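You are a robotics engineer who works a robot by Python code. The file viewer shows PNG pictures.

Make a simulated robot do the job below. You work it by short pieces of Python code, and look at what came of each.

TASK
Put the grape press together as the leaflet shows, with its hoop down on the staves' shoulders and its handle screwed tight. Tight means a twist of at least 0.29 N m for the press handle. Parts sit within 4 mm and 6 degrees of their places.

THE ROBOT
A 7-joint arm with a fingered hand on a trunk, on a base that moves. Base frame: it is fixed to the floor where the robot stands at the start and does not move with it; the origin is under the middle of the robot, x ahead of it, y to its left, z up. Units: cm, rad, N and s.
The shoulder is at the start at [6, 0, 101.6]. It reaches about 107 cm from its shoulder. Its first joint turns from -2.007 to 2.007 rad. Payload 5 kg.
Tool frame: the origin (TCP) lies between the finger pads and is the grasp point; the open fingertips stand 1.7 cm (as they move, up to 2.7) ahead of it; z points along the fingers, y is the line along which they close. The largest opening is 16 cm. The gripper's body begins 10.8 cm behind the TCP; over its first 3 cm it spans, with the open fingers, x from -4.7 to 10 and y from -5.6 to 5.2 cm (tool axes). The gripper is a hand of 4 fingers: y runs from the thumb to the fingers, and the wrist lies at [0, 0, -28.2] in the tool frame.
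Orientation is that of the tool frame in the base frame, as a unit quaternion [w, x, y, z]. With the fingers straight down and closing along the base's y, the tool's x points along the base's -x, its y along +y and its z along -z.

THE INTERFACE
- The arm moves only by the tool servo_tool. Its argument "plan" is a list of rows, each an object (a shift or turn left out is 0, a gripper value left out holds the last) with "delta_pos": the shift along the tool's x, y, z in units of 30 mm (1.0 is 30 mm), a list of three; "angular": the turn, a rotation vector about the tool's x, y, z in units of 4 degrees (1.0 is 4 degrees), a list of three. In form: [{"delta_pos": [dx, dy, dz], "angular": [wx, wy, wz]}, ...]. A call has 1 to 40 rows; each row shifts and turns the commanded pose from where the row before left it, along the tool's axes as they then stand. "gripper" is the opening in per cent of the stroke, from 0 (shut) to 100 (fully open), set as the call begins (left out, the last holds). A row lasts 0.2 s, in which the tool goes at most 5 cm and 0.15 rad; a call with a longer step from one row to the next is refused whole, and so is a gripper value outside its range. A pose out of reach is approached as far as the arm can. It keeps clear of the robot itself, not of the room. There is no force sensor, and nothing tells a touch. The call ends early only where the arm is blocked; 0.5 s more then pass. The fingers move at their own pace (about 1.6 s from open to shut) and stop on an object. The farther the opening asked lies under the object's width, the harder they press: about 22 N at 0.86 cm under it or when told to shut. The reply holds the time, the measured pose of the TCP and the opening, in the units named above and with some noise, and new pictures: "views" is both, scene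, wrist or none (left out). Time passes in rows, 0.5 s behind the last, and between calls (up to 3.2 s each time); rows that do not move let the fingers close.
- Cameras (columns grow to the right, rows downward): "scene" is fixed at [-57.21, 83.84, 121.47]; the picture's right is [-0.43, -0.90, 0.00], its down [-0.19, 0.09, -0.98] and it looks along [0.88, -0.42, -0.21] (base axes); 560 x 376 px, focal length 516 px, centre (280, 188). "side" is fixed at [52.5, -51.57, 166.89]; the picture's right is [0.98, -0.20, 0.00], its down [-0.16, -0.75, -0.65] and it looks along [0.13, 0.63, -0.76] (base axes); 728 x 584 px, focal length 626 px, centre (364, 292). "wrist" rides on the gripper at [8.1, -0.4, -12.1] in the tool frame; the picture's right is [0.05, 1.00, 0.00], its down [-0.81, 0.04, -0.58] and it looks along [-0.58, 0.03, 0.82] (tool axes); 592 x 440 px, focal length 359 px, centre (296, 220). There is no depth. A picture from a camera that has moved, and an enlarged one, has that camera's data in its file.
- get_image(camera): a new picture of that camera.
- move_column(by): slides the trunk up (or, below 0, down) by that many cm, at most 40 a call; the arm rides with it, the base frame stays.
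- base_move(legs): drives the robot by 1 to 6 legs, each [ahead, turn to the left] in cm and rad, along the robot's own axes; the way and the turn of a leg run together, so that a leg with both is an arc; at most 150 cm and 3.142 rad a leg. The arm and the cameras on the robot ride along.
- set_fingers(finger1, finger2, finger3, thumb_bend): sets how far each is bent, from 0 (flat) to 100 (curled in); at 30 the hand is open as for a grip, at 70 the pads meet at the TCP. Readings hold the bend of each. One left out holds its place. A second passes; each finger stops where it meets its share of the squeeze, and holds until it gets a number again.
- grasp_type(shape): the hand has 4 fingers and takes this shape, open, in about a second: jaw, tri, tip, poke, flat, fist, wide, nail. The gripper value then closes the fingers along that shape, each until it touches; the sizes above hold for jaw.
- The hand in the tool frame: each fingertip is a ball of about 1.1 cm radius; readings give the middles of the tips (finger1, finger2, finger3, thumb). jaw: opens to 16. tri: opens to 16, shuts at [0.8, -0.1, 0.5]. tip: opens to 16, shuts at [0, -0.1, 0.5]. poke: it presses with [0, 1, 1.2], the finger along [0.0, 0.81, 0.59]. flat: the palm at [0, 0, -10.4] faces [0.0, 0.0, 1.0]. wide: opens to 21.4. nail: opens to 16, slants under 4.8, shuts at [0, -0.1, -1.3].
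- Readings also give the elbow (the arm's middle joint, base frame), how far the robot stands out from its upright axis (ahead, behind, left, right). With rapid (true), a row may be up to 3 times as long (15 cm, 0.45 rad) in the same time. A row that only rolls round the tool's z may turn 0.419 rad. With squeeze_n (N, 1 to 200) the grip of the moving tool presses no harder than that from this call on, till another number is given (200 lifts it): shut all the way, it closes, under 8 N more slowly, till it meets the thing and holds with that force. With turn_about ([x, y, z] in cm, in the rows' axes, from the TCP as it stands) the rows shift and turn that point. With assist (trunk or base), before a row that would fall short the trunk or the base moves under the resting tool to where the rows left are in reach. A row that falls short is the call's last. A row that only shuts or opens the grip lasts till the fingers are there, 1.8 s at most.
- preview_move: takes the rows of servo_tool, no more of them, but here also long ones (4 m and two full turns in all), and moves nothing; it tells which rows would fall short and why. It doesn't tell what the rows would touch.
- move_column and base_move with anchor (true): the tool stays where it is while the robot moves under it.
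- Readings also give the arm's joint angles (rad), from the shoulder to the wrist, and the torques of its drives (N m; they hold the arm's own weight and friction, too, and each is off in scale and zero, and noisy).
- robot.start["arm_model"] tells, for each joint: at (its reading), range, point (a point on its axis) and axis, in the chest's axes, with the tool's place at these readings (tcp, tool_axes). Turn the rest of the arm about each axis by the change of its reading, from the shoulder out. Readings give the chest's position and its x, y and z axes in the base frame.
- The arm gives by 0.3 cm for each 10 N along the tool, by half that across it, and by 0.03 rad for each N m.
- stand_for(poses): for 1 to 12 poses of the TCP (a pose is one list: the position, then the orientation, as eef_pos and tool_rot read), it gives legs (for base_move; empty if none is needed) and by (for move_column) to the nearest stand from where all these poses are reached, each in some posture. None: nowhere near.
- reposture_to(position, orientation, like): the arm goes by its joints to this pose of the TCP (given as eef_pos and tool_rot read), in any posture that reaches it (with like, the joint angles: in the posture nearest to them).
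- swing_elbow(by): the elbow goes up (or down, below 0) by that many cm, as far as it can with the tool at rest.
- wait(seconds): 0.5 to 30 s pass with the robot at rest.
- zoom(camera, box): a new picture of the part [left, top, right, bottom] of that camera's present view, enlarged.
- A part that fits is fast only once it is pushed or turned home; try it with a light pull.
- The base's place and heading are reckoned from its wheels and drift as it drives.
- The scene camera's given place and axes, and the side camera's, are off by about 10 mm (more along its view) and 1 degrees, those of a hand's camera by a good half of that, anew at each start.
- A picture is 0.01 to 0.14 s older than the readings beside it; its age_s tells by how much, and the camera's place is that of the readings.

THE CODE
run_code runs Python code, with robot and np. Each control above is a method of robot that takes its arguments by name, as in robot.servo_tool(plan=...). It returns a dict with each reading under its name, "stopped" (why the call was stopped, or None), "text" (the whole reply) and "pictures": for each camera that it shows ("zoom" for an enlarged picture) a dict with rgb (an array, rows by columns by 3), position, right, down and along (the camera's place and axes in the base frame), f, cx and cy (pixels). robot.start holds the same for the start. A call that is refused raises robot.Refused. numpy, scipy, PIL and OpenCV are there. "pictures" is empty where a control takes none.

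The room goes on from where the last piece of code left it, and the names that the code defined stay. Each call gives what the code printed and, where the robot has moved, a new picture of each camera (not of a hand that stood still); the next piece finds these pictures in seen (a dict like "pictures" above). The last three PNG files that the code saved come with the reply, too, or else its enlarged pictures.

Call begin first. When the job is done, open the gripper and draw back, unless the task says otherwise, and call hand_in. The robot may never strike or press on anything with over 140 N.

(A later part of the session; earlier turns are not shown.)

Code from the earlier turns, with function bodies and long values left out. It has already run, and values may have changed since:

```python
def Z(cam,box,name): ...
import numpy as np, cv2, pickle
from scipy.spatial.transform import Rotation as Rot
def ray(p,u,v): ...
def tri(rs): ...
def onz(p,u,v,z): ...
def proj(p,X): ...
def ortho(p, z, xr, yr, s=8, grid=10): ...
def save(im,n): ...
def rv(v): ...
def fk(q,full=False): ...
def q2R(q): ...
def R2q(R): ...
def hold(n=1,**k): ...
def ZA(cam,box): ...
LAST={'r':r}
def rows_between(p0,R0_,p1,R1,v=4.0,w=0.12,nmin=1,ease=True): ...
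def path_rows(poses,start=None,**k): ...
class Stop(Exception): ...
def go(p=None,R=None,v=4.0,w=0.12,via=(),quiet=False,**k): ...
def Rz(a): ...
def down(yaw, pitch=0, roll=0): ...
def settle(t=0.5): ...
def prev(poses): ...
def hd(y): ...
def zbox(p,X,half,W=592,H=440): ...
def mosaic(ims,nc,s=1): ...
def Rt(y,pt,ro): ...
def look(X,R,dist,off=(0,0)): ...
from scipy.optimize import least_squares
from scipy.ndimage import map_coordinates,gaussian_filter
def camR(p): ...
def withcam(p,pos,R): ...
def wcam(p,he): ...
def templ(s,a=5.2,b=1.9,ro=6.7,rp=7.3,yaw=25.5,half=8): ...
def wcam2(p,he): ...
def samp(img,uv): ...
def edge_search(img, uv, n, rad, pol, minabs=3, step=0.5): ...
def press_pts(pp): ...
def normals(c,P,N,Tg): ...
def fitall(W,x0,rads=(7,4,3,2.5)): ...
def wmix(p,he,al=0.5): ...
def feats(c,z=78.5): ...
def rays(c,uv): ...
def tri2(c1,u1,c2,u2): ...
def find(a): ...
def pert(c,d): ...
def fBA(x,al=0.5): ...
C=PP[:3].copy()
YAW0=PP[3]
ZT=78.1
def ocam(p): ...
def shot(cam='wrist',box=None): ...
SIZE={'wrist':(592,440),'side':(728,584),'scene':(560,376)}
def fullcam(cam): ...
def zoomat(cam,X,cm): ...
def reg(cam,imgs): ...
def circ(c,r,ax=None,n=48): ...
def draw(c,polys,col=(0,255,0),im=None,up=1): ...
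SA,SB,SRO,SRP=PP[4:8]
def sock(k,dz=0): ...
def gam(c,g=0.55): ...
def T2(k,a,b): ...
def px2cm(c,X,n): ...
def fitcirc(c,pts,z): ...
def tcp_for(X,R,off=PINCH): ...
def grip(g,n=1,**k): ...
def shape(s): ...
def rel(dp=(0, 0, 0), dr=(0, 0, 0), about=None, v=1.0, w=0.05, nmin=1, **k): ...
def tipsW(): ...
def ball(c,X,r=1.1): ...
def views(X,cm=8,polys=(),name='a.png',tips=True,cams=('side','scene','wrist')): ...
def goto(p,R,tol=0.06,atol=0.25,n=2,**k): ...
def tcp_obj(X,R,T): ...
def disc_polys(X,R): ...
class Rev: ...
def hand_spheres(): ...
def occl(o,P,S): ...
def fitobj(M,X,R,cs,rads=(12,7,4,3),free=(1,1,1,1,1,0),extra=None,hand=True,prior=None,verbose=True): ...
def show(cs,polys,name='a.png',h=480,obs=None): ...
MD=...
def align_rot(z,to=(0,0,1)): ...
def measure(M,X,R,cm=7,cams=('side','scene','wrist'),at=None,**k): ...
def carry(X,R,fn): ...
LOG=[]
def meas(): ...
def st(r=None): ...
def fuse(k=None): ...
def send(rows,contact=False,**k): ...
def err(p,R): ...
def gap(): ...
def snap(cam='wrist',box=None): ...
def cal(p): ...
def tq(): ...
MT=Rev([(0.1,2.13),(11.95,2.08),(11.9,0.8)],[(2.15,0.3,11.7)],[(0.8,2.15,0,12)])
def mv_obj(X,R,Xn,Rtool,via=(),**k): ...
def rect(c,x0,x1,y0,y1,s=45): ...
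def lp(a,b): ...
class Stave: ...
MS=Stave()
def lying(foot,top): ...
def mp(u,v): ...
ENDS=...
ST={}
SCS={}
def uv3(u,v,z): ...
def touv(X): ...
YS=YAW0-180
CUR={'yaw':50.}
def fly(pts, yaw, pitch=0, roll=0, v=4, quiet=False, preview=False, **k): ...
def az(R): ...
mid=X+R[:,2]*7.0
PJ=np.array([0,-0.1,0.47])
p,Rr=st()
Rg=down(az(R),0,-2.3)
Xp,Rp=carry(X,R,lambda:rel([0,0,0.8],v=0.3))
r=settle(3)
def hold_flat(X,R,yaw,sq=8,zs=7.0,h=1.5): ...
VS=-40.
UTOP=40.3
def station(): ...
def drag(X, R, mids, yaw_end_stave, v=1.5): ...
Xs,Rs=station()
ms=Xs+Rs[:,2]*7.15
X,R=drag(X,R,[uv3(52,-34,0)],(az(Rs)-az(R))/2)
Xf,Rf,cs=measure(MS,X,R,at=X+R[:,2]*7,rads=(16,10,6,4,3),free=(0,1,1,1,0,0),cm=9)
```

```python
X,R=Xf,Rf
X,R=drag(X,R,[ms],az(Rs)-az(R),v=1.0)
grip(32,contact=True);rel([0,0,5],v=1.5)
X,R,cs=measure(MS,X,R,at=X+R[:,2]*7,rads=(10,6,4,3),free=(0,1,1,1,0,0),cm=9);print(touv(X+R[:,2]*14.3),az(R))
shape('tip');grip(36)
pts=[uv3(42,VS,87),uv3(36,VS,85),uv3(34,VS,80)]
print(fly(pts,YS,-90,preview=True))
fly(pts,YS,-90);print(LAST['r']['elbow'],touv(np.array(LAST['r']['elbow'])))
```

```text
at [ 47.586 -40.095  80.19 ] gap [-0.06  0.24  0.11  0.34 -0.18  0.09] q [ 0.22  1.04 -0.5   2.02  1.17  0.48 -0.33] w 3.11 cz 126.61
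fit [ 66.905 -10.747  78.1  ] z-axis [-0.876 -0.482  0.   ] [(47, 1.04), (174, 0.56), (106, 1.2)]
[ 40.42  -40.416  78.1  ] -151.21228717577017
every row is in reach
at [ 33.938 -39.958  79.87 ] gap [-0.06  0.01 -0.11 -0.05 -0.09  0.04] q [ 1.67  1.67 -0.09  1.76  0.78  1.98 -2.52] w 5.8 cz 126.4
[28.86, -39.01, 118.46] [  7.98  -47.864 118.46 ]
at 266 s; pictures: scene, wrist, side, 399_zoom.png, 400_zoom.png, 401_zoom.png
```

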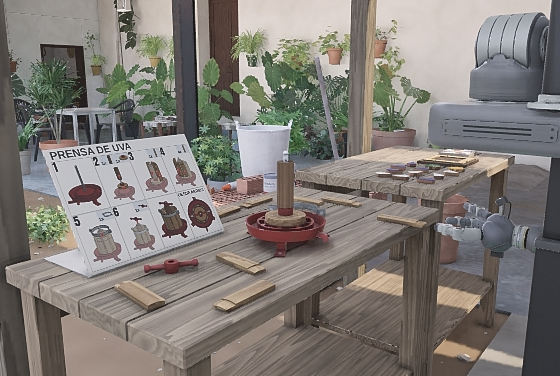

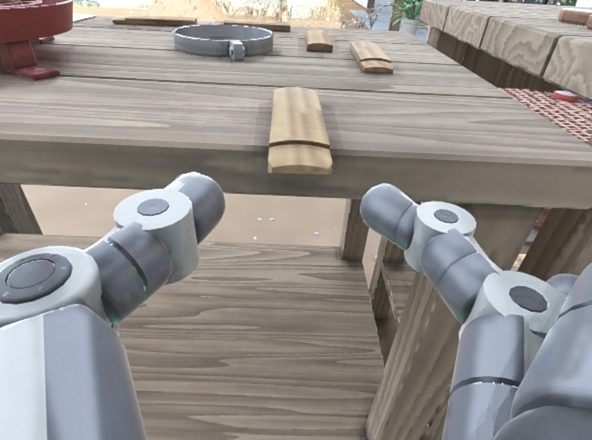

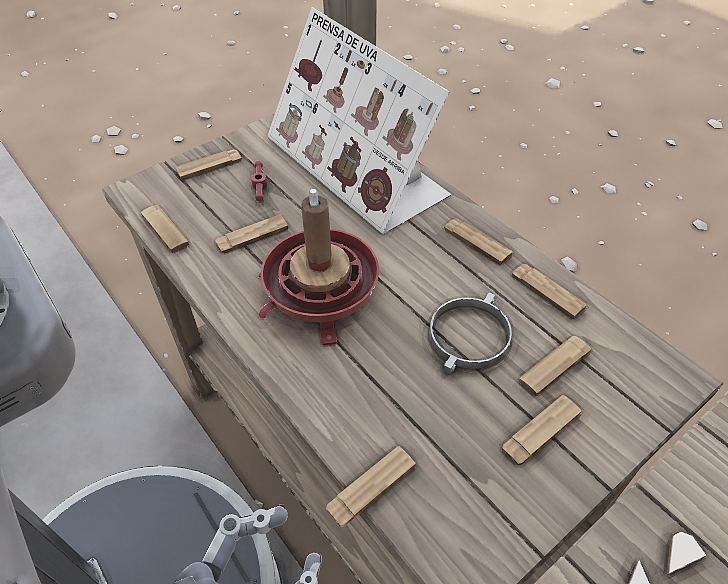

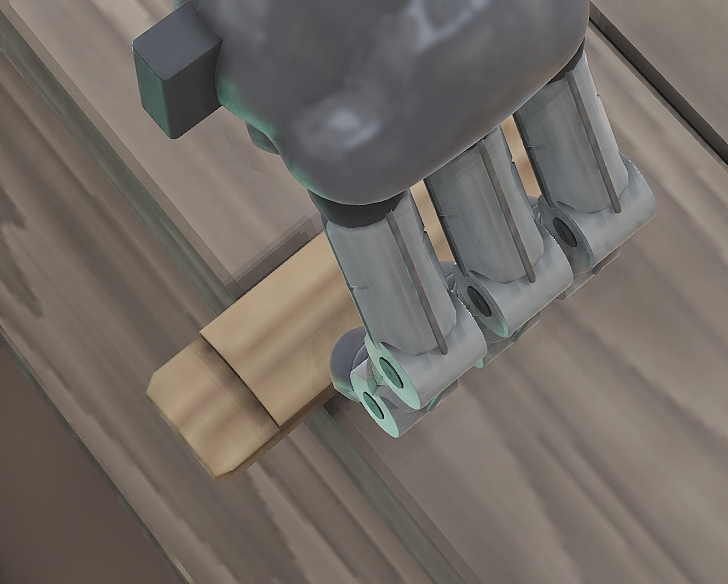

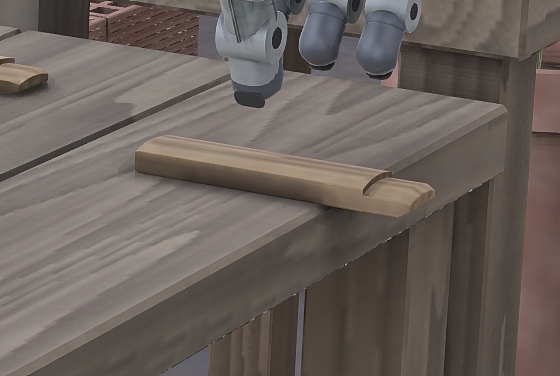

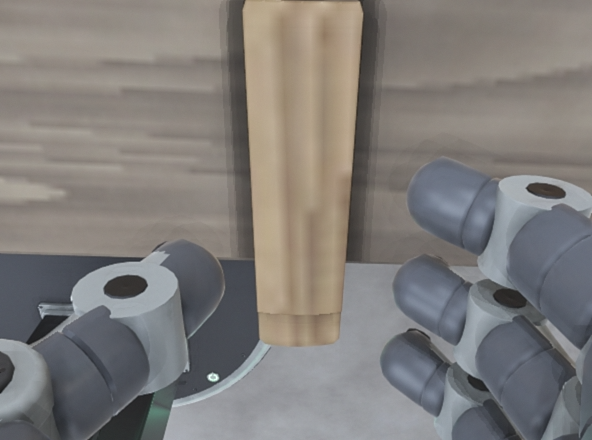

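```python
X,R,cs=measure(MS,X,R,at=X+R[:,2]*8,rads=(8,5,3),free=(0,1,1,1,0,0),cm=8);print(touv(X+R[:,2]*14.3),az(R),[q for q in fitobj.q])
show(cs,MS.polys(X,R),'a.png',obs=fitobj.obs)
def end_pose(X,R,d=1.1,hx=0.43):
    Rg=down(az(R),-90)@rv([np.radians(-2.5),0,0])
    return tcp_for(X+R@[hx,0,MS.L-d],Rg,np.array([0,-0.15,0.47])),Rg
pg,Rg=end_pose(X,R)
go(pg-Rg[:,2]*3,Rg,v=1.5);go(pg,Rg,v=0.8);settle();print((tipsW()-X)@R)
views(X+R[:,2]*13,4,MS.polys(X,R),'b.png');
```

```text
fit [ 66.891 -10.755  78.1  ] z-axis [-0.88  -0.476  0.   ] [(81, 1.01), (172, 0.55), (106, 0.53)]
[ 40.401 -40.325  78.1  ] -151.58216094186733 [(np.int64(81), 1.01), (np.int64(172), 0.55), (np.int64(106), 0.53)]
at [ 52.19 -18.69  78.49] err [-0.036 -0.002 -0.04 ] [ 0.04 -0.16 -0.09] q [ 1.61  1.71 -0.03  1.74  0.88  1.94 -2.51] w 5.8 cz 126.4
at [ 54.85 -17.52  78.45] err [-0.074 -0.143 -0.08 ] [ 0.04 -0.16 -0.09] q [ 1.55  1.72 -0.01  1.73  0.96  1.93 -2.5 ] w 5.8 cz 126.63
[[  3.45  -12.513  15.728]
 [  0.411  -4.077  13.185]
 [ -2.559 -12.374  15.499]
 [  0.51    4.049  13.129]]
at 269 s; pictures: scene, wrist, side, a.png, b.png
```

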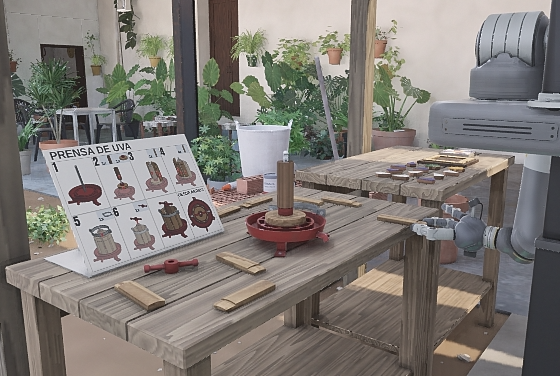

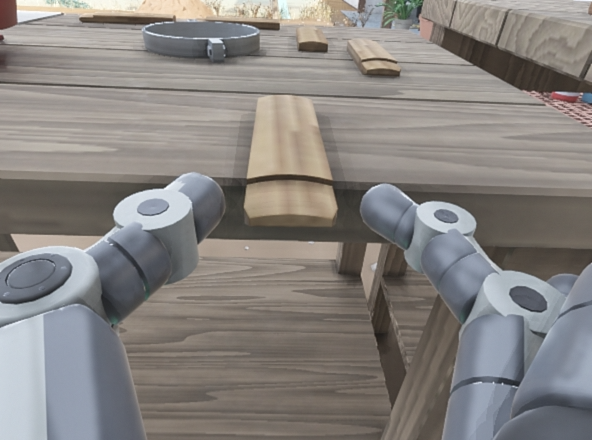

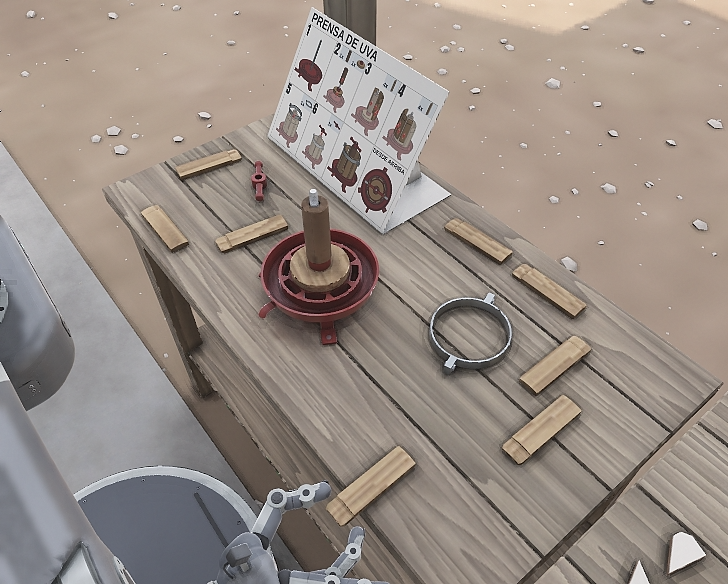

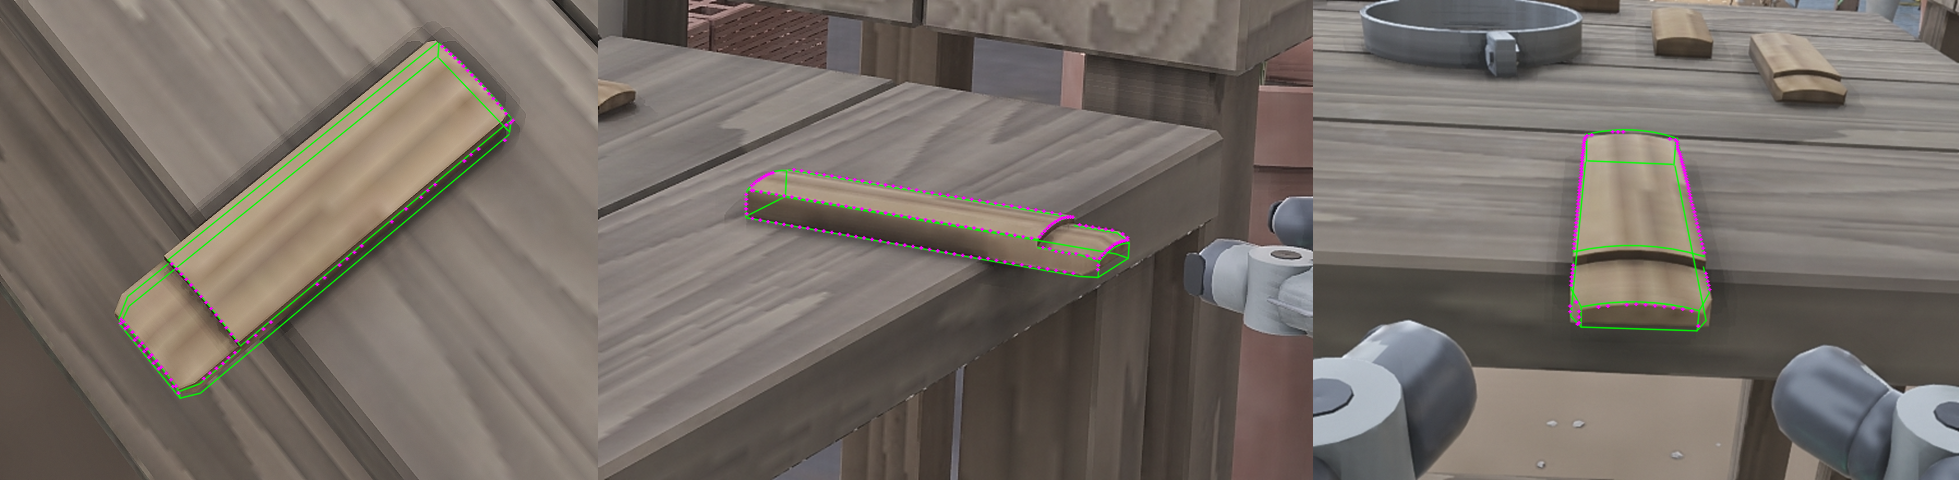

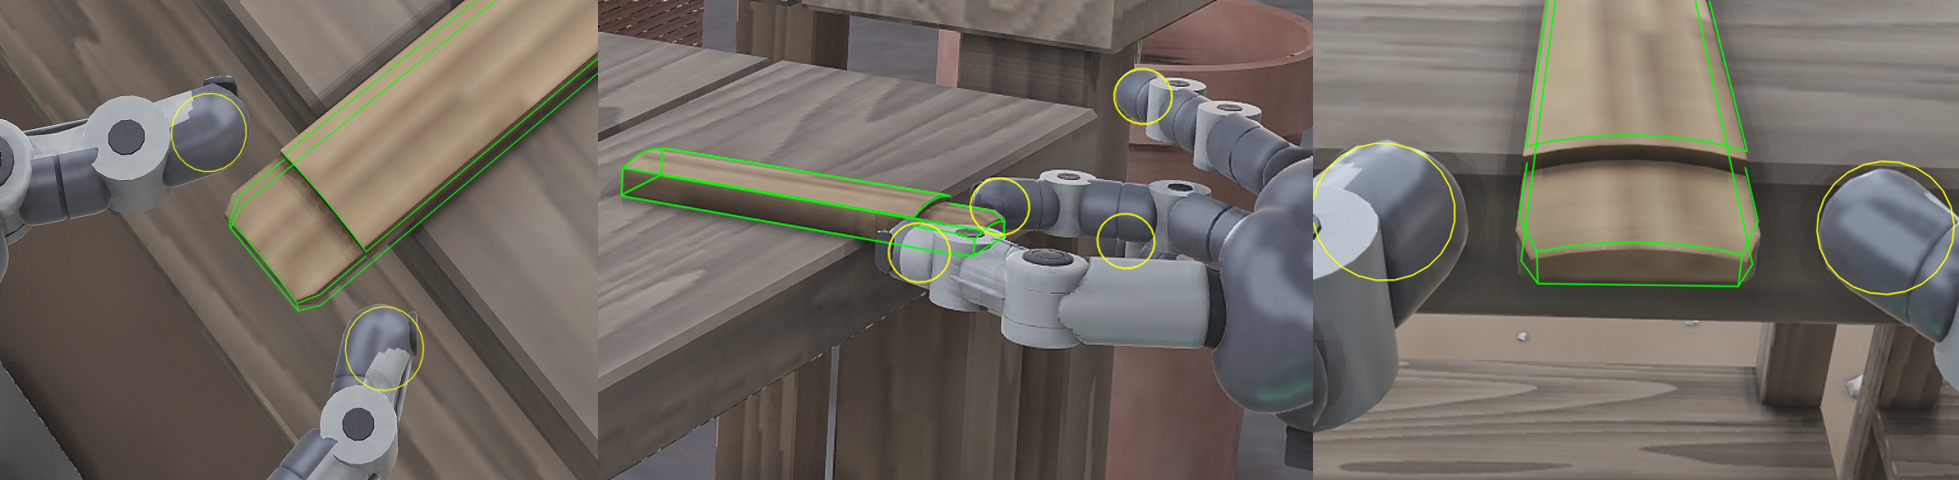

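```python
cs=[zoomat(c,X+R[:,2]*8,8) for c in ('side','scene','wrist')]
for sel,fr in (((0,),(0,1,1,1,0,0)),((0,1),(1,1,1,1,0,0)),((0,2),(1,1,1,1,0,0)),((1,2),(1,1,1,1,0,0)),((2,),(0,1,1,1,0,0))):
    X1,R1=fitobj(MS,X,R,[cs[i] for i in sel],rads=(14,10,6,4,3),free=fr,verbose=False);print(sel,touv(X1),touv(X1+R1[:,2]*14.3),[(int(a),b) for a,b in fitobj.q])
    if sel==(0,1): show(cs,MS.polys(X1,R1),'a.png')
print(np.round(np.array(LOG)[-14:],2))
```

```text
(0,) [ 54.687 -39.726  78.1  ] [ 40.395 -40.218  78.1  ] [(168, 0.85)]
(0, 1) [ 54.663 -39.758  78.179] [ 40.371 -40.243  78.179] [(163, 0.91), (152, 0.26)]
(0, 2) [ 54.661 -39.834  78.226] [ 40.367 -40.25   78.226] [(162, 0.81), (96, 0.75)]
(1, 2) [ 54.705 -39.879  78.147] [ 40.411 -40.305  78.147] [(151, 0.25), (107, 0.59)]
(2,) [ 54.348 -39.882  78.1  ] [ 40.055 -40.319  78.1  ] [(113, 0.23)]
[[-0.04 -0.15  0.03 -0.25  0.04 -0.03]
 [-0.18 -0.17 -0.17 -0.25  0.04 -0.23]
 [-0.09 -0.2  -0.01 -0.26  0.14 -0.2 ]
 [ 0.03 -0.15  0.03 -0.3  -0.02 -0.17]
 [ 0.01 -0.07 -0.   -0.15  0.02 -0.15]
 [-0.06 -0.1   0.06 -0.21 -0.13 -0.13]
 [-0.09 -0.   -0.09  0.23  0.09  0.08]
 [-0.06  0.11 -0.15  0.02  0.01  0.04]
 [ 0.16 -0.01 -0.08  0.09  0.15  0.14]
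 [-0.05 -0.04  0.07 -0.01  0.03 -0.38]
 [-0.07 -0.11 -0.15  0.34 -0.18  0.09]
 [-0.07  0.01 -0.13 -0.06 -0.1   0.04]
 [-0.04 -0.   -0.04  0.04 -0.16 -0.09]
 [-0.07 -0.14 -0.08  0.04 -0.16 -0.09]]
at 269 s; pictures: a.png
```

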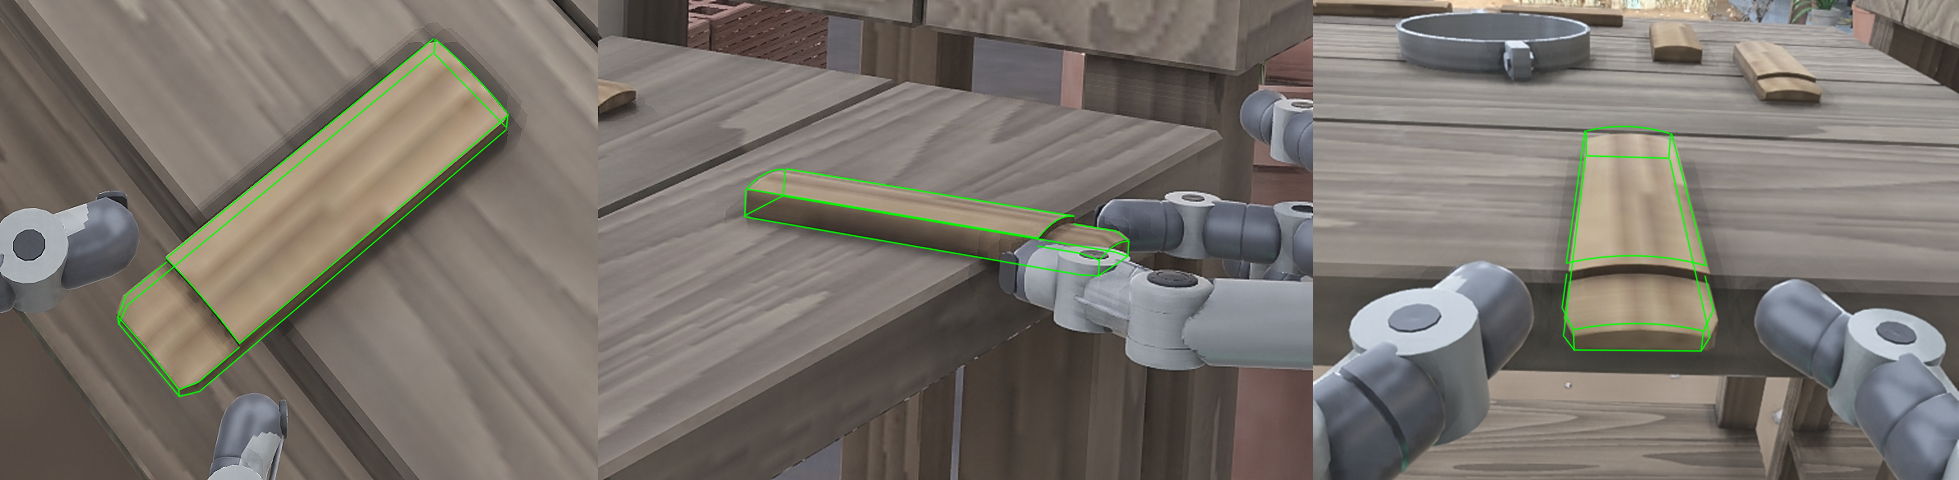

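```python
X,R=fitobj(MS,X,R,cs[:2],rads=(14,10,6,4,3),free=(1,1,1,1,0,0))
r=grip(0,squeeze_n=14,contact=True);r=settle(1.5);print(r['width'],r['fingertips'],gap())
X1,R1,cs=measure(MS,X,R,at=X+R[:,2]*8,rads=(14,8,5,3),free=(1,)*6,cm=8,cams=('side','scene'));print(R.T@(X1-X),np.degrees(Rot.from_matrix(R.T@R1).as_rotvec()))
Xp,Rp=carry(X1,R1,lambda:rel([0,0,0.8],v=0.3));r=settle(2);print(r['width'],r['fingertips'])
X2,R2,cs=measure(MS,Xp,Rp,at=X+R[:,2]*8,rads=(25,14,8,5,3),free=(1,)*6,cm=8);print(Rp.T@(X2-Xp),np.degrees(Rot.from_matrix(Rp.T@R2).as_rotvec()))
show(cs,MS.polys(X2,R2))
```

```text
fit [ 66.761 -10.574  78.179] z-axis [-0.875 -0.484  0.   ] [(163, 0.91), (152, 0.26)]
3.43 [[3.01, 9.65, 0.4], [0.05, 2.54, 0.55], [-3.06, 9.8, 0.34], [0.03, -3.01, 0.43]] [-0.08 -0.12 -0.07  0.05 -0.22 -0.09]
fit [ 66.724 -10.64   78.156] z-axis [-0.875 -0.485  0.003] [(154, 0.84), (144, 0.29)]
[-0.023 -0.04   0.064] [ 0.035  0.162 -0.087]
3.43 [[2.99, 9.46, 0.41], [0.05, 2.54, 0.55], [-3.01, 9.71, 0.41], [0.03, -3.01, 0.43]]
fit [ 66.734 -10.727  78.136] z-axis [-0.876 -0.478  0.071] [(160, 0.35), (140, 0.42), (64, 0.56)]
[-0.832 -0.076  0.018] [-0.367  3.913  0.084]
at 276 s; pictures: scene, wrist, side, a.png
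```

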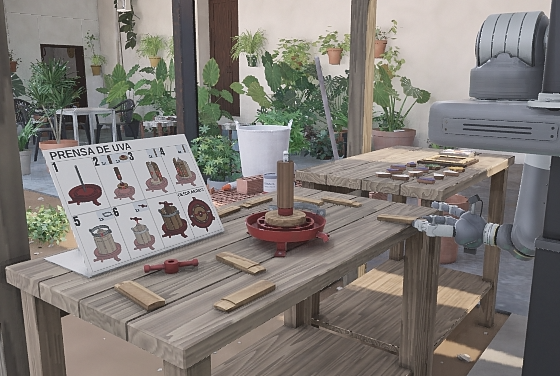

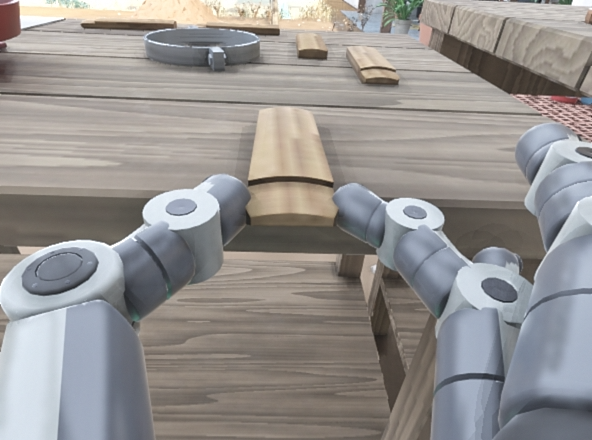

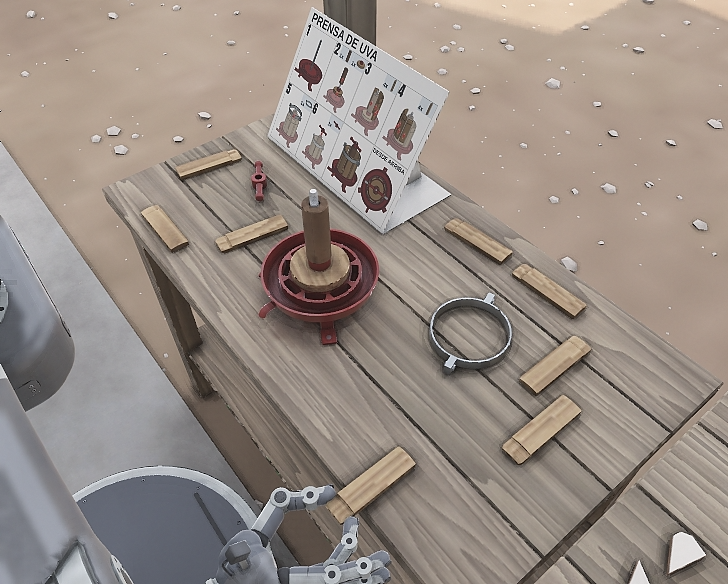

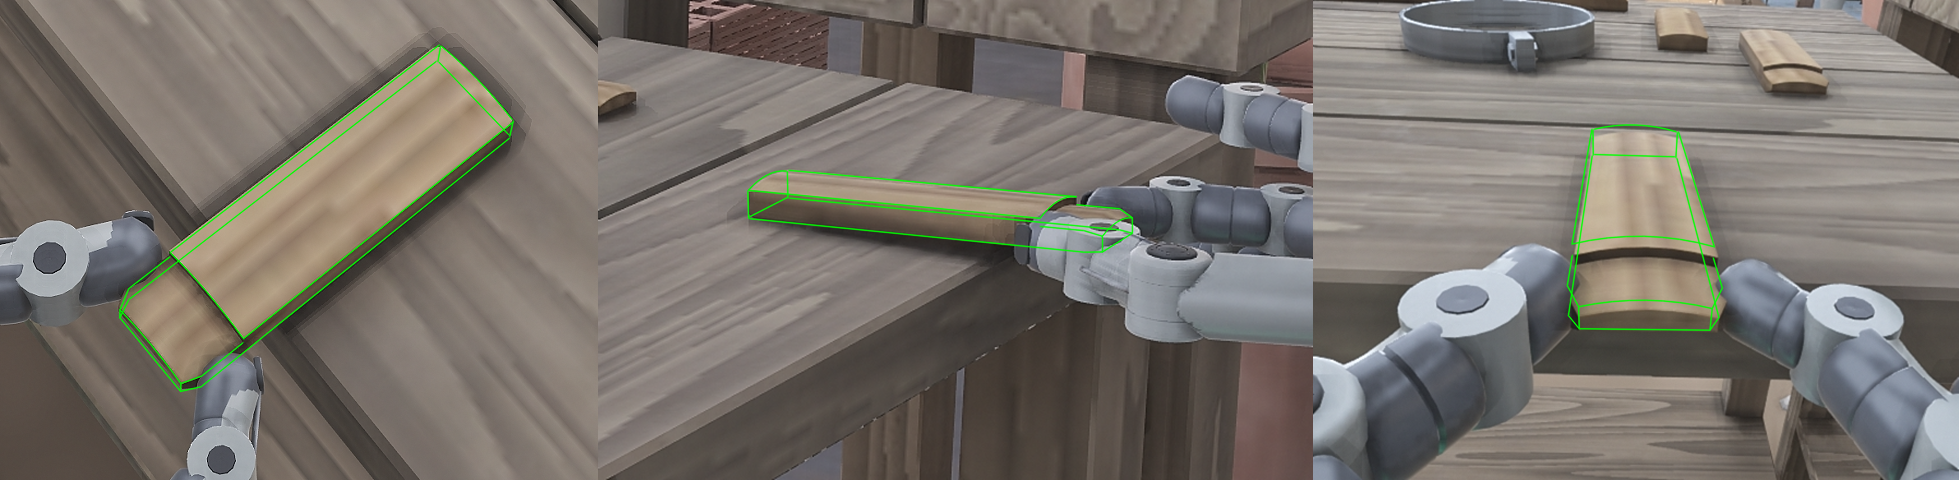

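```python
def raise_up(X,R,lift=2.5):
    # X,R: stave with its foot on the table; pinch near its top
    p,Rt=st();ft=np.array(LAST['r']['fingertips']);pin_t=(ft[1]+ft[3])/2;pin=p+Rt@pin_t
    a=az(R);ax=hd(a+90);ax=-ax   # rotating about this lifts the top
    th0=np.degrees(np.arcsin(R[2,2]));hp0=np.degrees(np.arcsin(-Rt[2,2]))
    poses=[]
    ths=np.r_[th0+1.5,th0+4,np.linspace(th0+8,84,15),87.5,89.3,90]
    for th in ths:
        Q=rv(ax*np.radians(th-th0));s_=(th-th0)/(90-th0)
        Rh=rv(ax*np.radians(min(1,s_*4)*(th0-hp0)+th-th0))@Rt
        P_=X+Q@(pin-X)+[0,0,0.05+0.5*max(0,(th-70)/20)]
        poses.append((P_-Rh@pin_t,Rh))
    rows,_,_=path_rows(poses,v=5,w=0.15,ease=False)
    send(rows);CUR['yaw']=CUR['yaw']
    rel([0,0,lift],v=0.8)
    return X+[0,0,0.55+lift],Q@R
print(rv(-hd(az(R2)+90)*0.5)@R2[:,2])
Xp,Rp=raise_up(X2,R2);r=settle(1);print(r['width'],r['fingertips'],gap(),r['joint angles'])
X3,R3,cs=measure(MS,Xp,Rp,at=Xp+Rp[:,2]*7,rads=(30,20,12,8,5,3),free=(1,)*6,cm=9);print(Rp.T@(X3-Xp),np.degrees(Rot.from_matrix(Rp.T@R3).as_rotvec()))
show(cs,MS.polys(X3,R3))
```

```text
[-0.739 -0.403  0.54 ]
3.42 [[2.99, 9.46, 0.41], [0.05, 2.54, 0.55], [-2.99, 9.49, 0.37], [0.03, -3.01, 0.43]] [-0.09  0.04 -0.07 -0.03  0.09  0.07] [-0.016, 0.815, -0.726, 1.948, 0.614, 0.773, 0.098]
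fit [ 66.347 -10.864  81.514] z-axis [0.022 0.001 1.   ] [(88, 0.81), (130, 0.53), (124, 0.94)]
[-0.405  0.065  0.327] [ 0.52   1.148 -1.143]
at 283 s; pictures: scene, wrist, side, a.png
```

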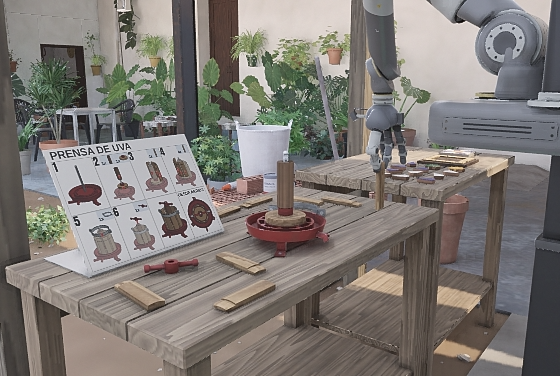

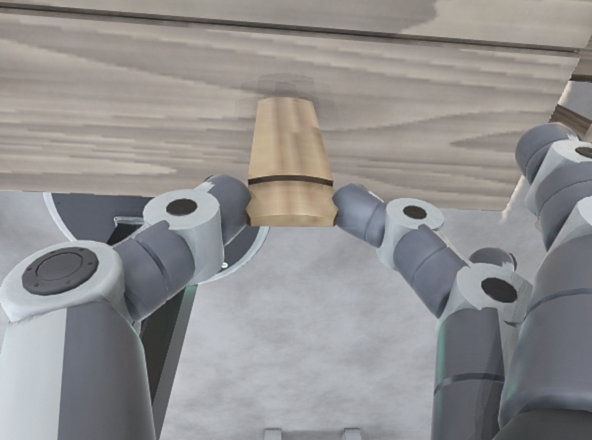

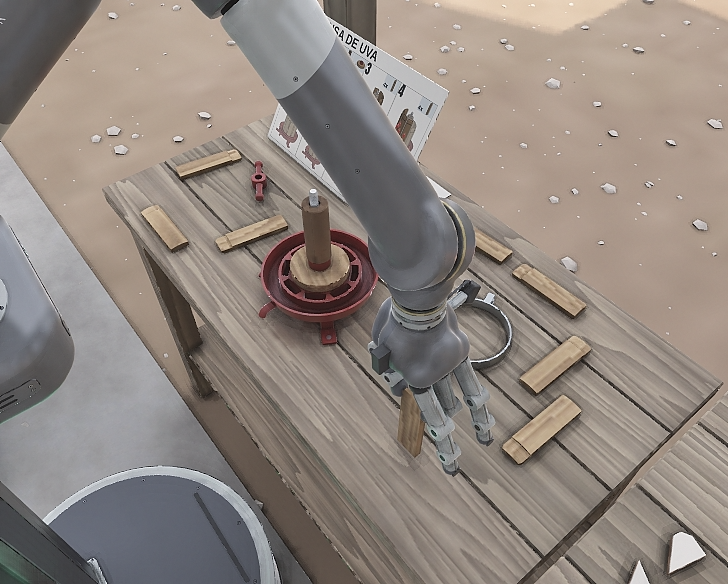

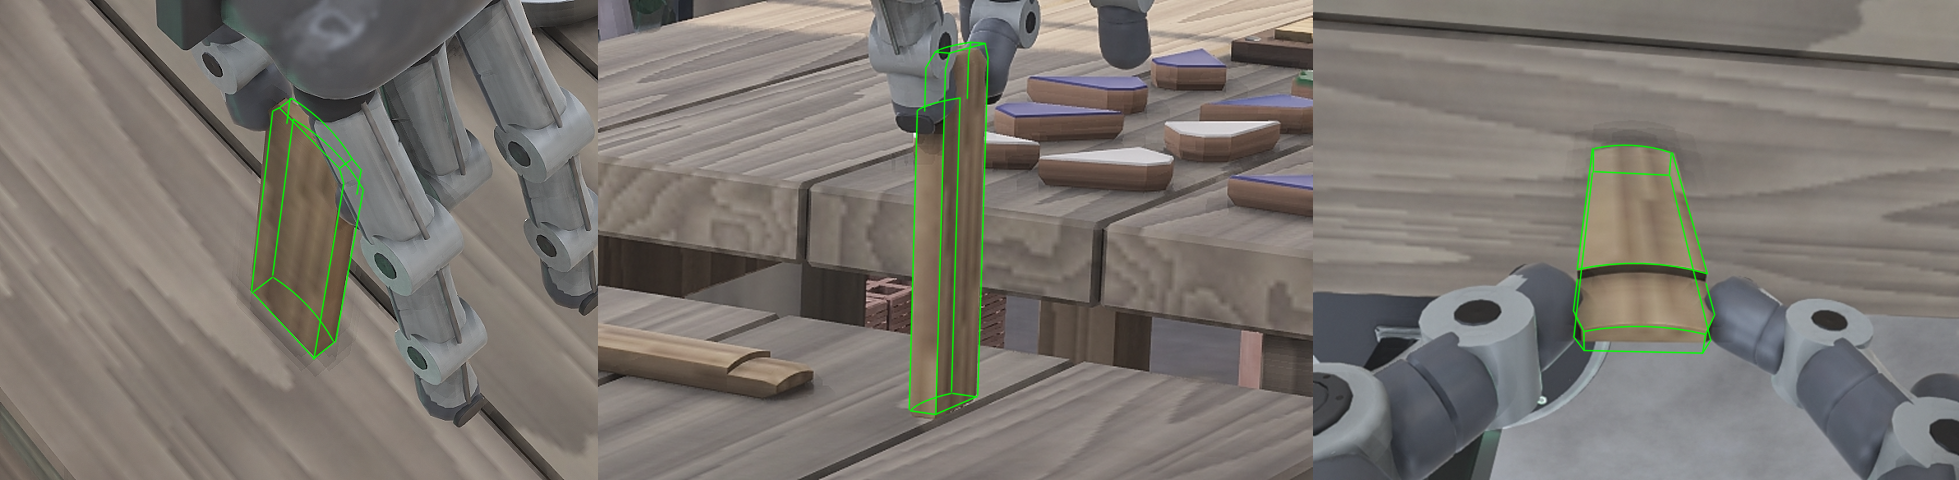

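```python
def visible(M,X,R,c,P):
    o=R.T@(c['position']-X);d=o-P;d/=np.linalg.norm(d,axis=1)[:,None]
    return ~M.inside(P[:,None,:]+d[:,None,:]*np.r_[np.arange(0.1,3,0.08),np.arange(3,15,0.2)][None,:,None]).any(1)
keys=list(SCS);poses={k:fitobj(MS,*lying(mp(*ENDS[k][0]),mp(*ENDS[k][1])),SCS[k][0],rads=(10,6,4),free=(0,1,1,1,0,0),hand=False,verbose=False) for k in keys}
sh=np.array([1.86,1.40,14.3,12.0,1.10,0.3,0.6]);items=[(k,c) for k in keys for c in SCS[k][0]];dl=np.zeros((len(items),3))
for rad in (5,3,2.5):
    M=Stave(*sh);P,T=M.pts(None);ob=[]
    for (k,c),d in zip(items,dl):
        X_,R_=poses[k];X_=X_+R_@[0,d[0],d[1]];R_=R_@rv([d[2],0,0]);vis=visible(M,X_,R_,c,P)
        uv,n=normals(c,X_+P@R_.T,None,T@R_.T);m,ok,g=edge_search(gaussian_filter(c['rgb'].astype(float),(.8,.8,0)),uv,n,rad,0,6);ok&=vis;ob.append((ok,m[ok],n[ok]))
    def f(x):
        P=Stave(*x[:7]).pts(None)[0];out=[]
        for (k,c),d,(ok,m,n) in zip(items,x[7:].reshape(-1,3),ob):
            X_,R_=poses[k];X_=X_+R_@[0,d[0],d[1]];R_=R_@rv([d[2],0,0]);out.append(((proj(c,X_+P[ok]@R_.T)-m)*n).sum(1))
        return np.concatenate(out)
    s=least_squares(f,np.r_[sh,dl.ravel()],loss='cauchy',f_scale=0.7,x_scale='jac');sh=s.x[:7];dl=s.x[7:].reshape(-1,3);print(sh,np.median(abs(s.fun)))
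print(dl)
cw=zoomat('wrist',Xp+Rp[:,2]*9,3.5);save(cv2.resize(cw['rgb'],None,fx=2,fy=2,interpolation=cv2.INTER_CUBIC),'a.png')
```

```text
[ 1.892  1.41  14.268 11.969  1.116  0.229  0.519] 0.132936018230856
[ 1.892  1.41  14.266 11.969  1.116  0.23   0.51 ] 0.11980534447636719
[ 1.893  1.41  14.265 11.968  1.116  0.232  0.51 ] 0.11358030821612627
[[-0.039  0.01  -0.001]
 [ 0.031  0.027  0.003]
 [-0.007  0.02   0.002]
 [ 0.053  0.018  0.004]
 [ 0.035  0.029 -0.   ]
 [-0.086  0.008 -0.001]
 [ 0.027  0.036 -0.   ]
 [-0.219  0.021 -0.001]
 [ 0.033  0.041 -0.   ]
 [-0.23  -0.022 -0.004]
 [-0.027 -0.016  0.   ]
 [ 0.024  0.009 -0.   ]
 [-0.016 -0.    -0.003]]
at 283 s; pictures: a.png
```

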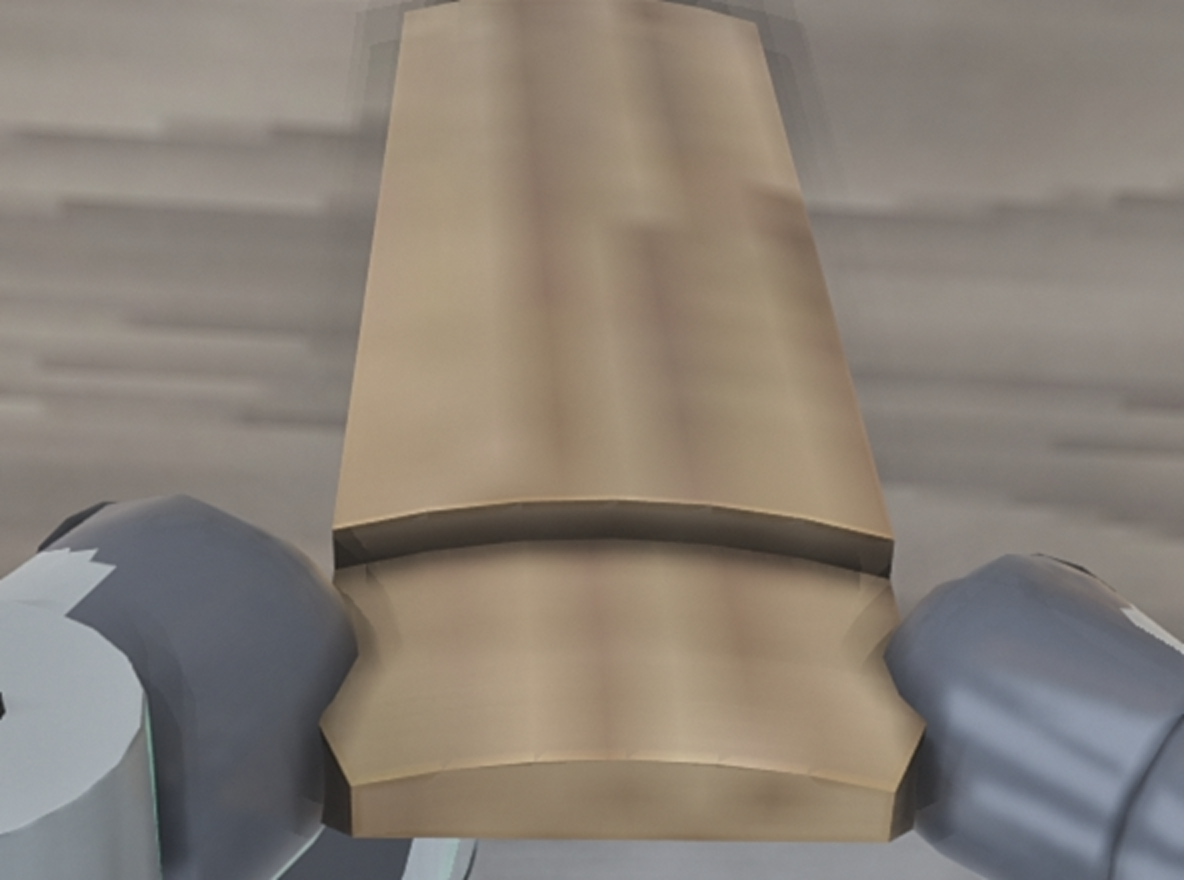

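```python
class Stave2(Stave):
    NS=[30,30,5,5,3,4,3]*2+[20,24,20,16,16,14]
    def curves(s):
        y=np.linspace(-s.w,s.w,9);return Stave.curves(s)+[np.c_[s.xo(y,s.tt),y,0*y+s.Ls]]
MS=Stave2(1.893,1.41,14.265,11.968,1.116,0.232,0.51)
PLACED={}
def seat(k,dz=0):
    h=hd(YAW0+45*k);return C+h*5.46+[0,0,-2+dz],np.c_[h,np.cross([0,0,1],h),[0,0,1]]
def blockers(extra=()):
    B=[(MD,C,np.eye(3)),(MT,np.r_[C[:2],87.52],np.eye(3))]+[(MS,*v) for v in PLACED.values()]+list(extra)
    def fn(o,P,margin=True):
        d=o-P;d/=np.linalg.norm(d,axis=1)[:,None];Q=P[:,None,:]+d[:,None,:]*np.arange(0.15,22,0.15)[None,:,None];m=np.zeros(len(P),bool)
        for M,X,R in B: m|=M.inside((Q-X)@R).any(1)
        return m
    return fn
def fit_stave(X,R,cs,dzs=(0,),rads=(12,7,4,3),**k):
    best=None
    for dz in dzs:
        X1,R1=fitobj(MS,X+R[:,2]*dz,R,cs,rads=rads,free=k.get('free',(1,)*6),verbose=False,extra=k.get('extra'))
        sc=sum((abs(((proj(c,X1+P@R1.T)-m)*n).sum(1))<0.9).sum() for c,(P,m,n) in zip(cs,fitobj.obs))
        if best is None or sc>best[0]: best=(sc,X1,R1,fitobj.obs,fitobj.q)
    fitobj.obs=best[3];fit_stave.q=(int(best[0]),[(int(a),b) for a,b in best[4]]);return best[1],best[2]
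def wz(X,cm,ref=None):
    c=zoomat('wrist',X,cm)
    return c if ref is None else withcam(c,ref['position'],camR(ref))
def stave_box(X,R,cam='wrist',pad=0.12):
    c=fullcam(cam);uv=proj(c,np.vstack(MS.polys(X,R)));lo,hi=uv.min(0),uv.max(0);W_,H_=SIZE[cam]
    half=max((hi-lo)[1],(hi-lo)[0]*H_/W_)/2*(1+2*pad);half=min(max(half,H_/12),H_/2);hw=half*W_/H_;u,v=(lo+hi)/2
    u=np.clip(u,hw,W_-hw);v=np.clip(v,half,H_-half);return shot(cam,[u-hw,v-half,u+hw,v+half])
cw=stave_box(Xp,Rp);Xw,Rw=fit_stave(Xp,Rp,[cw],dzs=(-.3,0,.3),rads=(25,14,8,4,3));print(fit_stave.q,Xw,Rw[:,2],az(Rw[:,[2,1,0]]))
cf=[stave_box(Xp,Rp,c) for c in('side','scene')];Xe,Re=fit_stave(Xw,Rw,cf,dzs=(-.3,0,.3));print(fit_stave.q,Xe,Re[:,2],az(Re[:,[2,1,0]]))
p,Rt=st();print('in tool',Rt.T@(Xw-p),Rt.T@(Xe-p),Rt.T@(Xw+Rw[:,2]*13-p),Rt.T@(Xe+Re[:,2]*13-p))
show(cf+[cw],MS.polys(Xw,Rw),'a.png')
```

```text
(141, [(148, 0.23)]) [ 66.29  -11.027  81.285] [0.016 0.007 1.   ] 28.70765634121618
(180, [(102, 0.26), (123, 0.62)]) [ 66.367 -10.785  81.41 ] [0.012 0.    1.   ] 28.731535856251377
in tool [-0.774 -0.76  13.508] [-0.59  -0.929 13.376] [-0.547 -0.119  0.526] [-0.457 -0.244  0.394]
at 283 s; pictures: a.png
```

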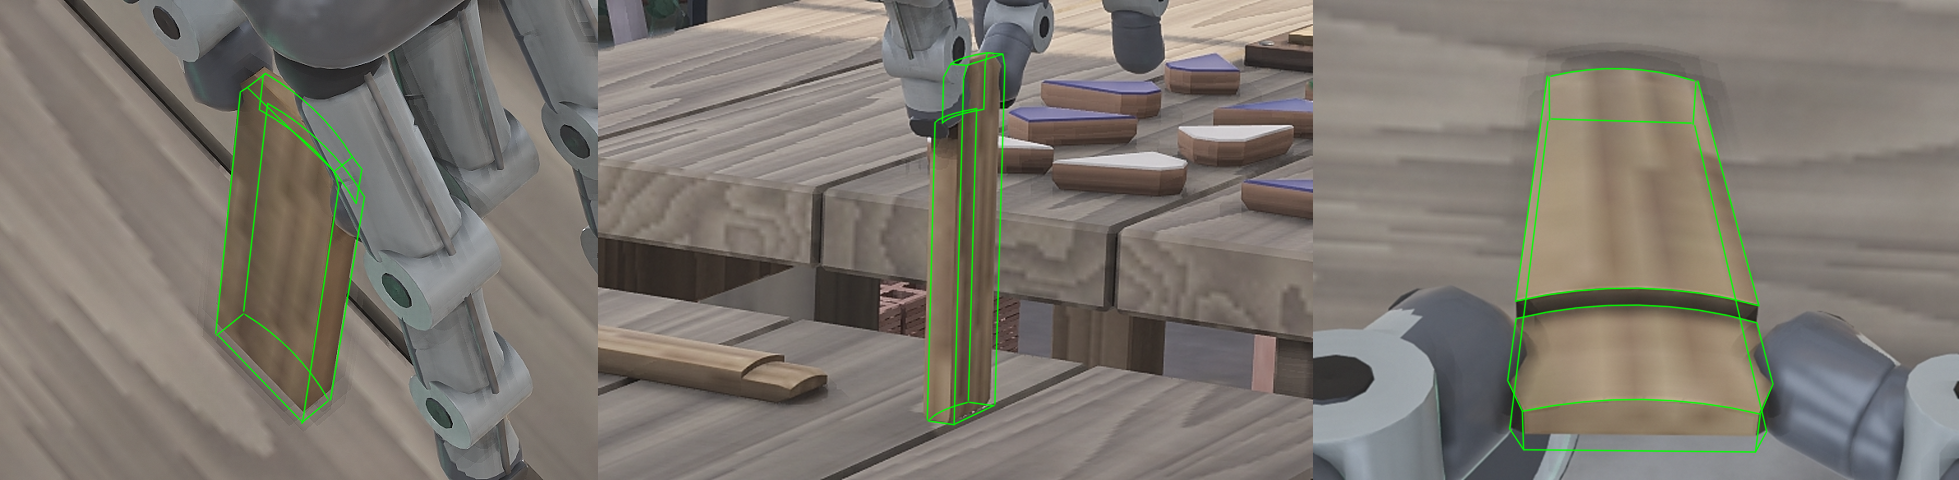

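```python
class Stave3(Stave2):
    def inside(s,P):
        c=np.clip((P[...,2]-(s.L-s.cz))/s.cz,0,1)*s.ch
        return Stave.inside(s,P)&(P[...,0]>c+0.025)
    def curves(s):
        cv=Stave2.curves(s)
        for c in cv: c[(c[:,2]>s.L-1e-6)&(c[:,0]<1e-6),0]=s.ch
        return cv
MS=Stave3(1.893,1.41,14.265,11.968,1.116,0.232,0.51)
def press_edges():
    P=[];N=[];Tg=[]
    for k in range(8):
        if k in PLACED: continue
        h=hd(YAW0+45*k);t=hd(YAW0+45*k+90)
        for s_ in np.linspace(-.85,.85,14):
            q=h*np.sqrt(SRO**2-(SB*s_)**2)+t*SB*s_;P.append(q);N.append(q/SRO);Tg.append(np.cross([0,0,1],q/SRO))
        for sg in(-1,1):
            for s_ in np.linspace(0.25,1.05,7): P.append(h*(SA+s_)+t*SB*sg);N.append(t*sg);Tg.append(h)
    for an in np.arange(0,360,2.5):
        h=hd(an);P.append(h*SRP);N.append(-h);Tg.append(hd(an+90))
    return np.array(P)+C,np.array(N),np.array(Tg)
def regcam(c,held=None,rads=(8,4,3),sp=0.1,sr=0.2):
    P,N,Tg=press_edges();o=c['position']
    vis=~blockers([(MS,*held)] if held else [])(o,P)&~occl(o,P,hand_spheres()[:-3])
    if held:
        for d in (held[1][:,1]*0.15,-held[1][:,1]*0.15,held[1][:,0]*0.15): vis&=~blockers([(MS,held[0]+d,held[1])])(o,P)
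    P,N,Tg=P[vis],N[vis],Tg[vis];img=gaussian_filter(c['rgb'][...,0].astype(float),0.8);d=np.zeros(6)
    for rad in rads:
        uv,n=normals(pert(c,d),P,N,Tg);m,ok,g=edge_search(img,uv,n,rad,1,4)
        f=lambda d:np.r_[((proj(pert(c,d),P[ok])-m[ok])*n[ok]).sum(1),d[:3]/sp*1.5,d[3:]/np.radians(sr)*1.5]
        s=least_squares(f,d,loss='soft_l1',f_scale=0.8,x_scale=[1,1,1,.03,.03,.03]);d=s.x
    regcam.q=(int(ok.sum()),round(float(np.median(abs(s.fun[:-6]))),2),d[:3].round(2),np.degrees(d[3:]).round(2));regcam.m=m[ok]
    return pert(c,d)
def sock_err(X,R,k):
    Xs,Rs=seat(k);return Rs.T@(X+R[:,0]*0.7-(Xs+Rs[:,0]*0.7))+[0,0,-2],np.degrees(Rot.from_matrix(Rs.T@R).as_rotvec())
def look_at_socket(k,X,R,name='a.png',fixed=True,dzs=(0,),rads=(14,8,4,3)):
    Xs,Rs=seat(k)
    cw=stave_box(X,R);X1,R1=fit_stave(X,R,[cw],dzs=dzs,rads=rads);q1=fit_stave.q
    cp=zoomat('wrist',Xs+[0,0,2]-Rs[:,0]*1.5,5.5);cp=withcam(cp,cw['position'],camR(cw))
    cr=regcam(cp,(X1,R1));Q=camR(cr)@camR(cw).T
    X2=cr['position']+Q@(X1-cw['position']);R2=Q@R1
    e=sock_err(X2,R2,k);print('wrist',e[0],e[1].round(2),q1,regcam.q)
    cz=withcam(zoomat('wrist',Xs+[0,0,2]+Rs[:,0]*0.7,2.4),cr['position'],camR(cr));cs=[cr,cz]
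    if fixed:
        cf=[stave_box(X2,R2,c,0.05) for c in('side','scene')];X3,R3=fit_stave(X2,R2,cf,rads=(8,4,3),extra=blockers());e3=sock_err(X3,R3,k);print('fixed',e3[0],e3[1].round(2),fit_stave.q);cs=cs+cf[:1]
    if name: show(cs,MS.polys(X2,R2)+[sock(k)],name)
    return X2,R2
def fly_obj(X,R,Xn,Rn,yaw,via=(),v=3,preview=False):
    # bring the held thing to (Xn,Rn); yaw = unwrapped heading near the final one
    p,Rt=st();Rg=Rn@R.T@Rt;pg=Xn+Rn@R.T@(p-X)
    t=fly(list(via)+[pg],yaw,v=v,preview=preview)
    if preview: return t
    go(pg,Rg,quiet=True);settle();return np.array(Xn),Rn
K=7;Xs,Rs=seat(K,4.5);Xs=Xs+Rs[:,0]*0.2
via=[st()[0]+[0,0,9],Xs+Rs[:,0]*5+[0,0,17]]
print(fly_obj(Xw,Rw,Xs,Rs,YAW0+45*K-540,via,preview=True),YAW0+45*K-540)
Xp,Rp=fly_obj(Xw,Rw,Xs,Rs,YAW0+45*K-540,via,v=2.5)
Xh,Rh=look_at_socket(K,Xp,Rp)
```

```text
every row is in reach -197.97040555885917
at [68.591 -9.375 99.88 ] gap [-0.02 -0.03  0.1  -0.03 -0.2   0.02] q [-0.78  0.96 -1.02  1.78  0.65  1.17  1.36] w 3.4 cz 126.61
wrist [0.235 0.001 2.379] [ 0.06 -0.14  0.32] (125, [(160, 0.38)]) (181, 0.44, array([ 0.02,  0.01, -0.03]), array([ 0.04, -0.12,  0.13]))
fixed [ 0.581 -0.154  2.561] [-0.19 -0.31 -6.58] (107, [(44, 0.3), (91, 0.33)])
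at 289 s; pictures: scene, wrist, side, a.png
```

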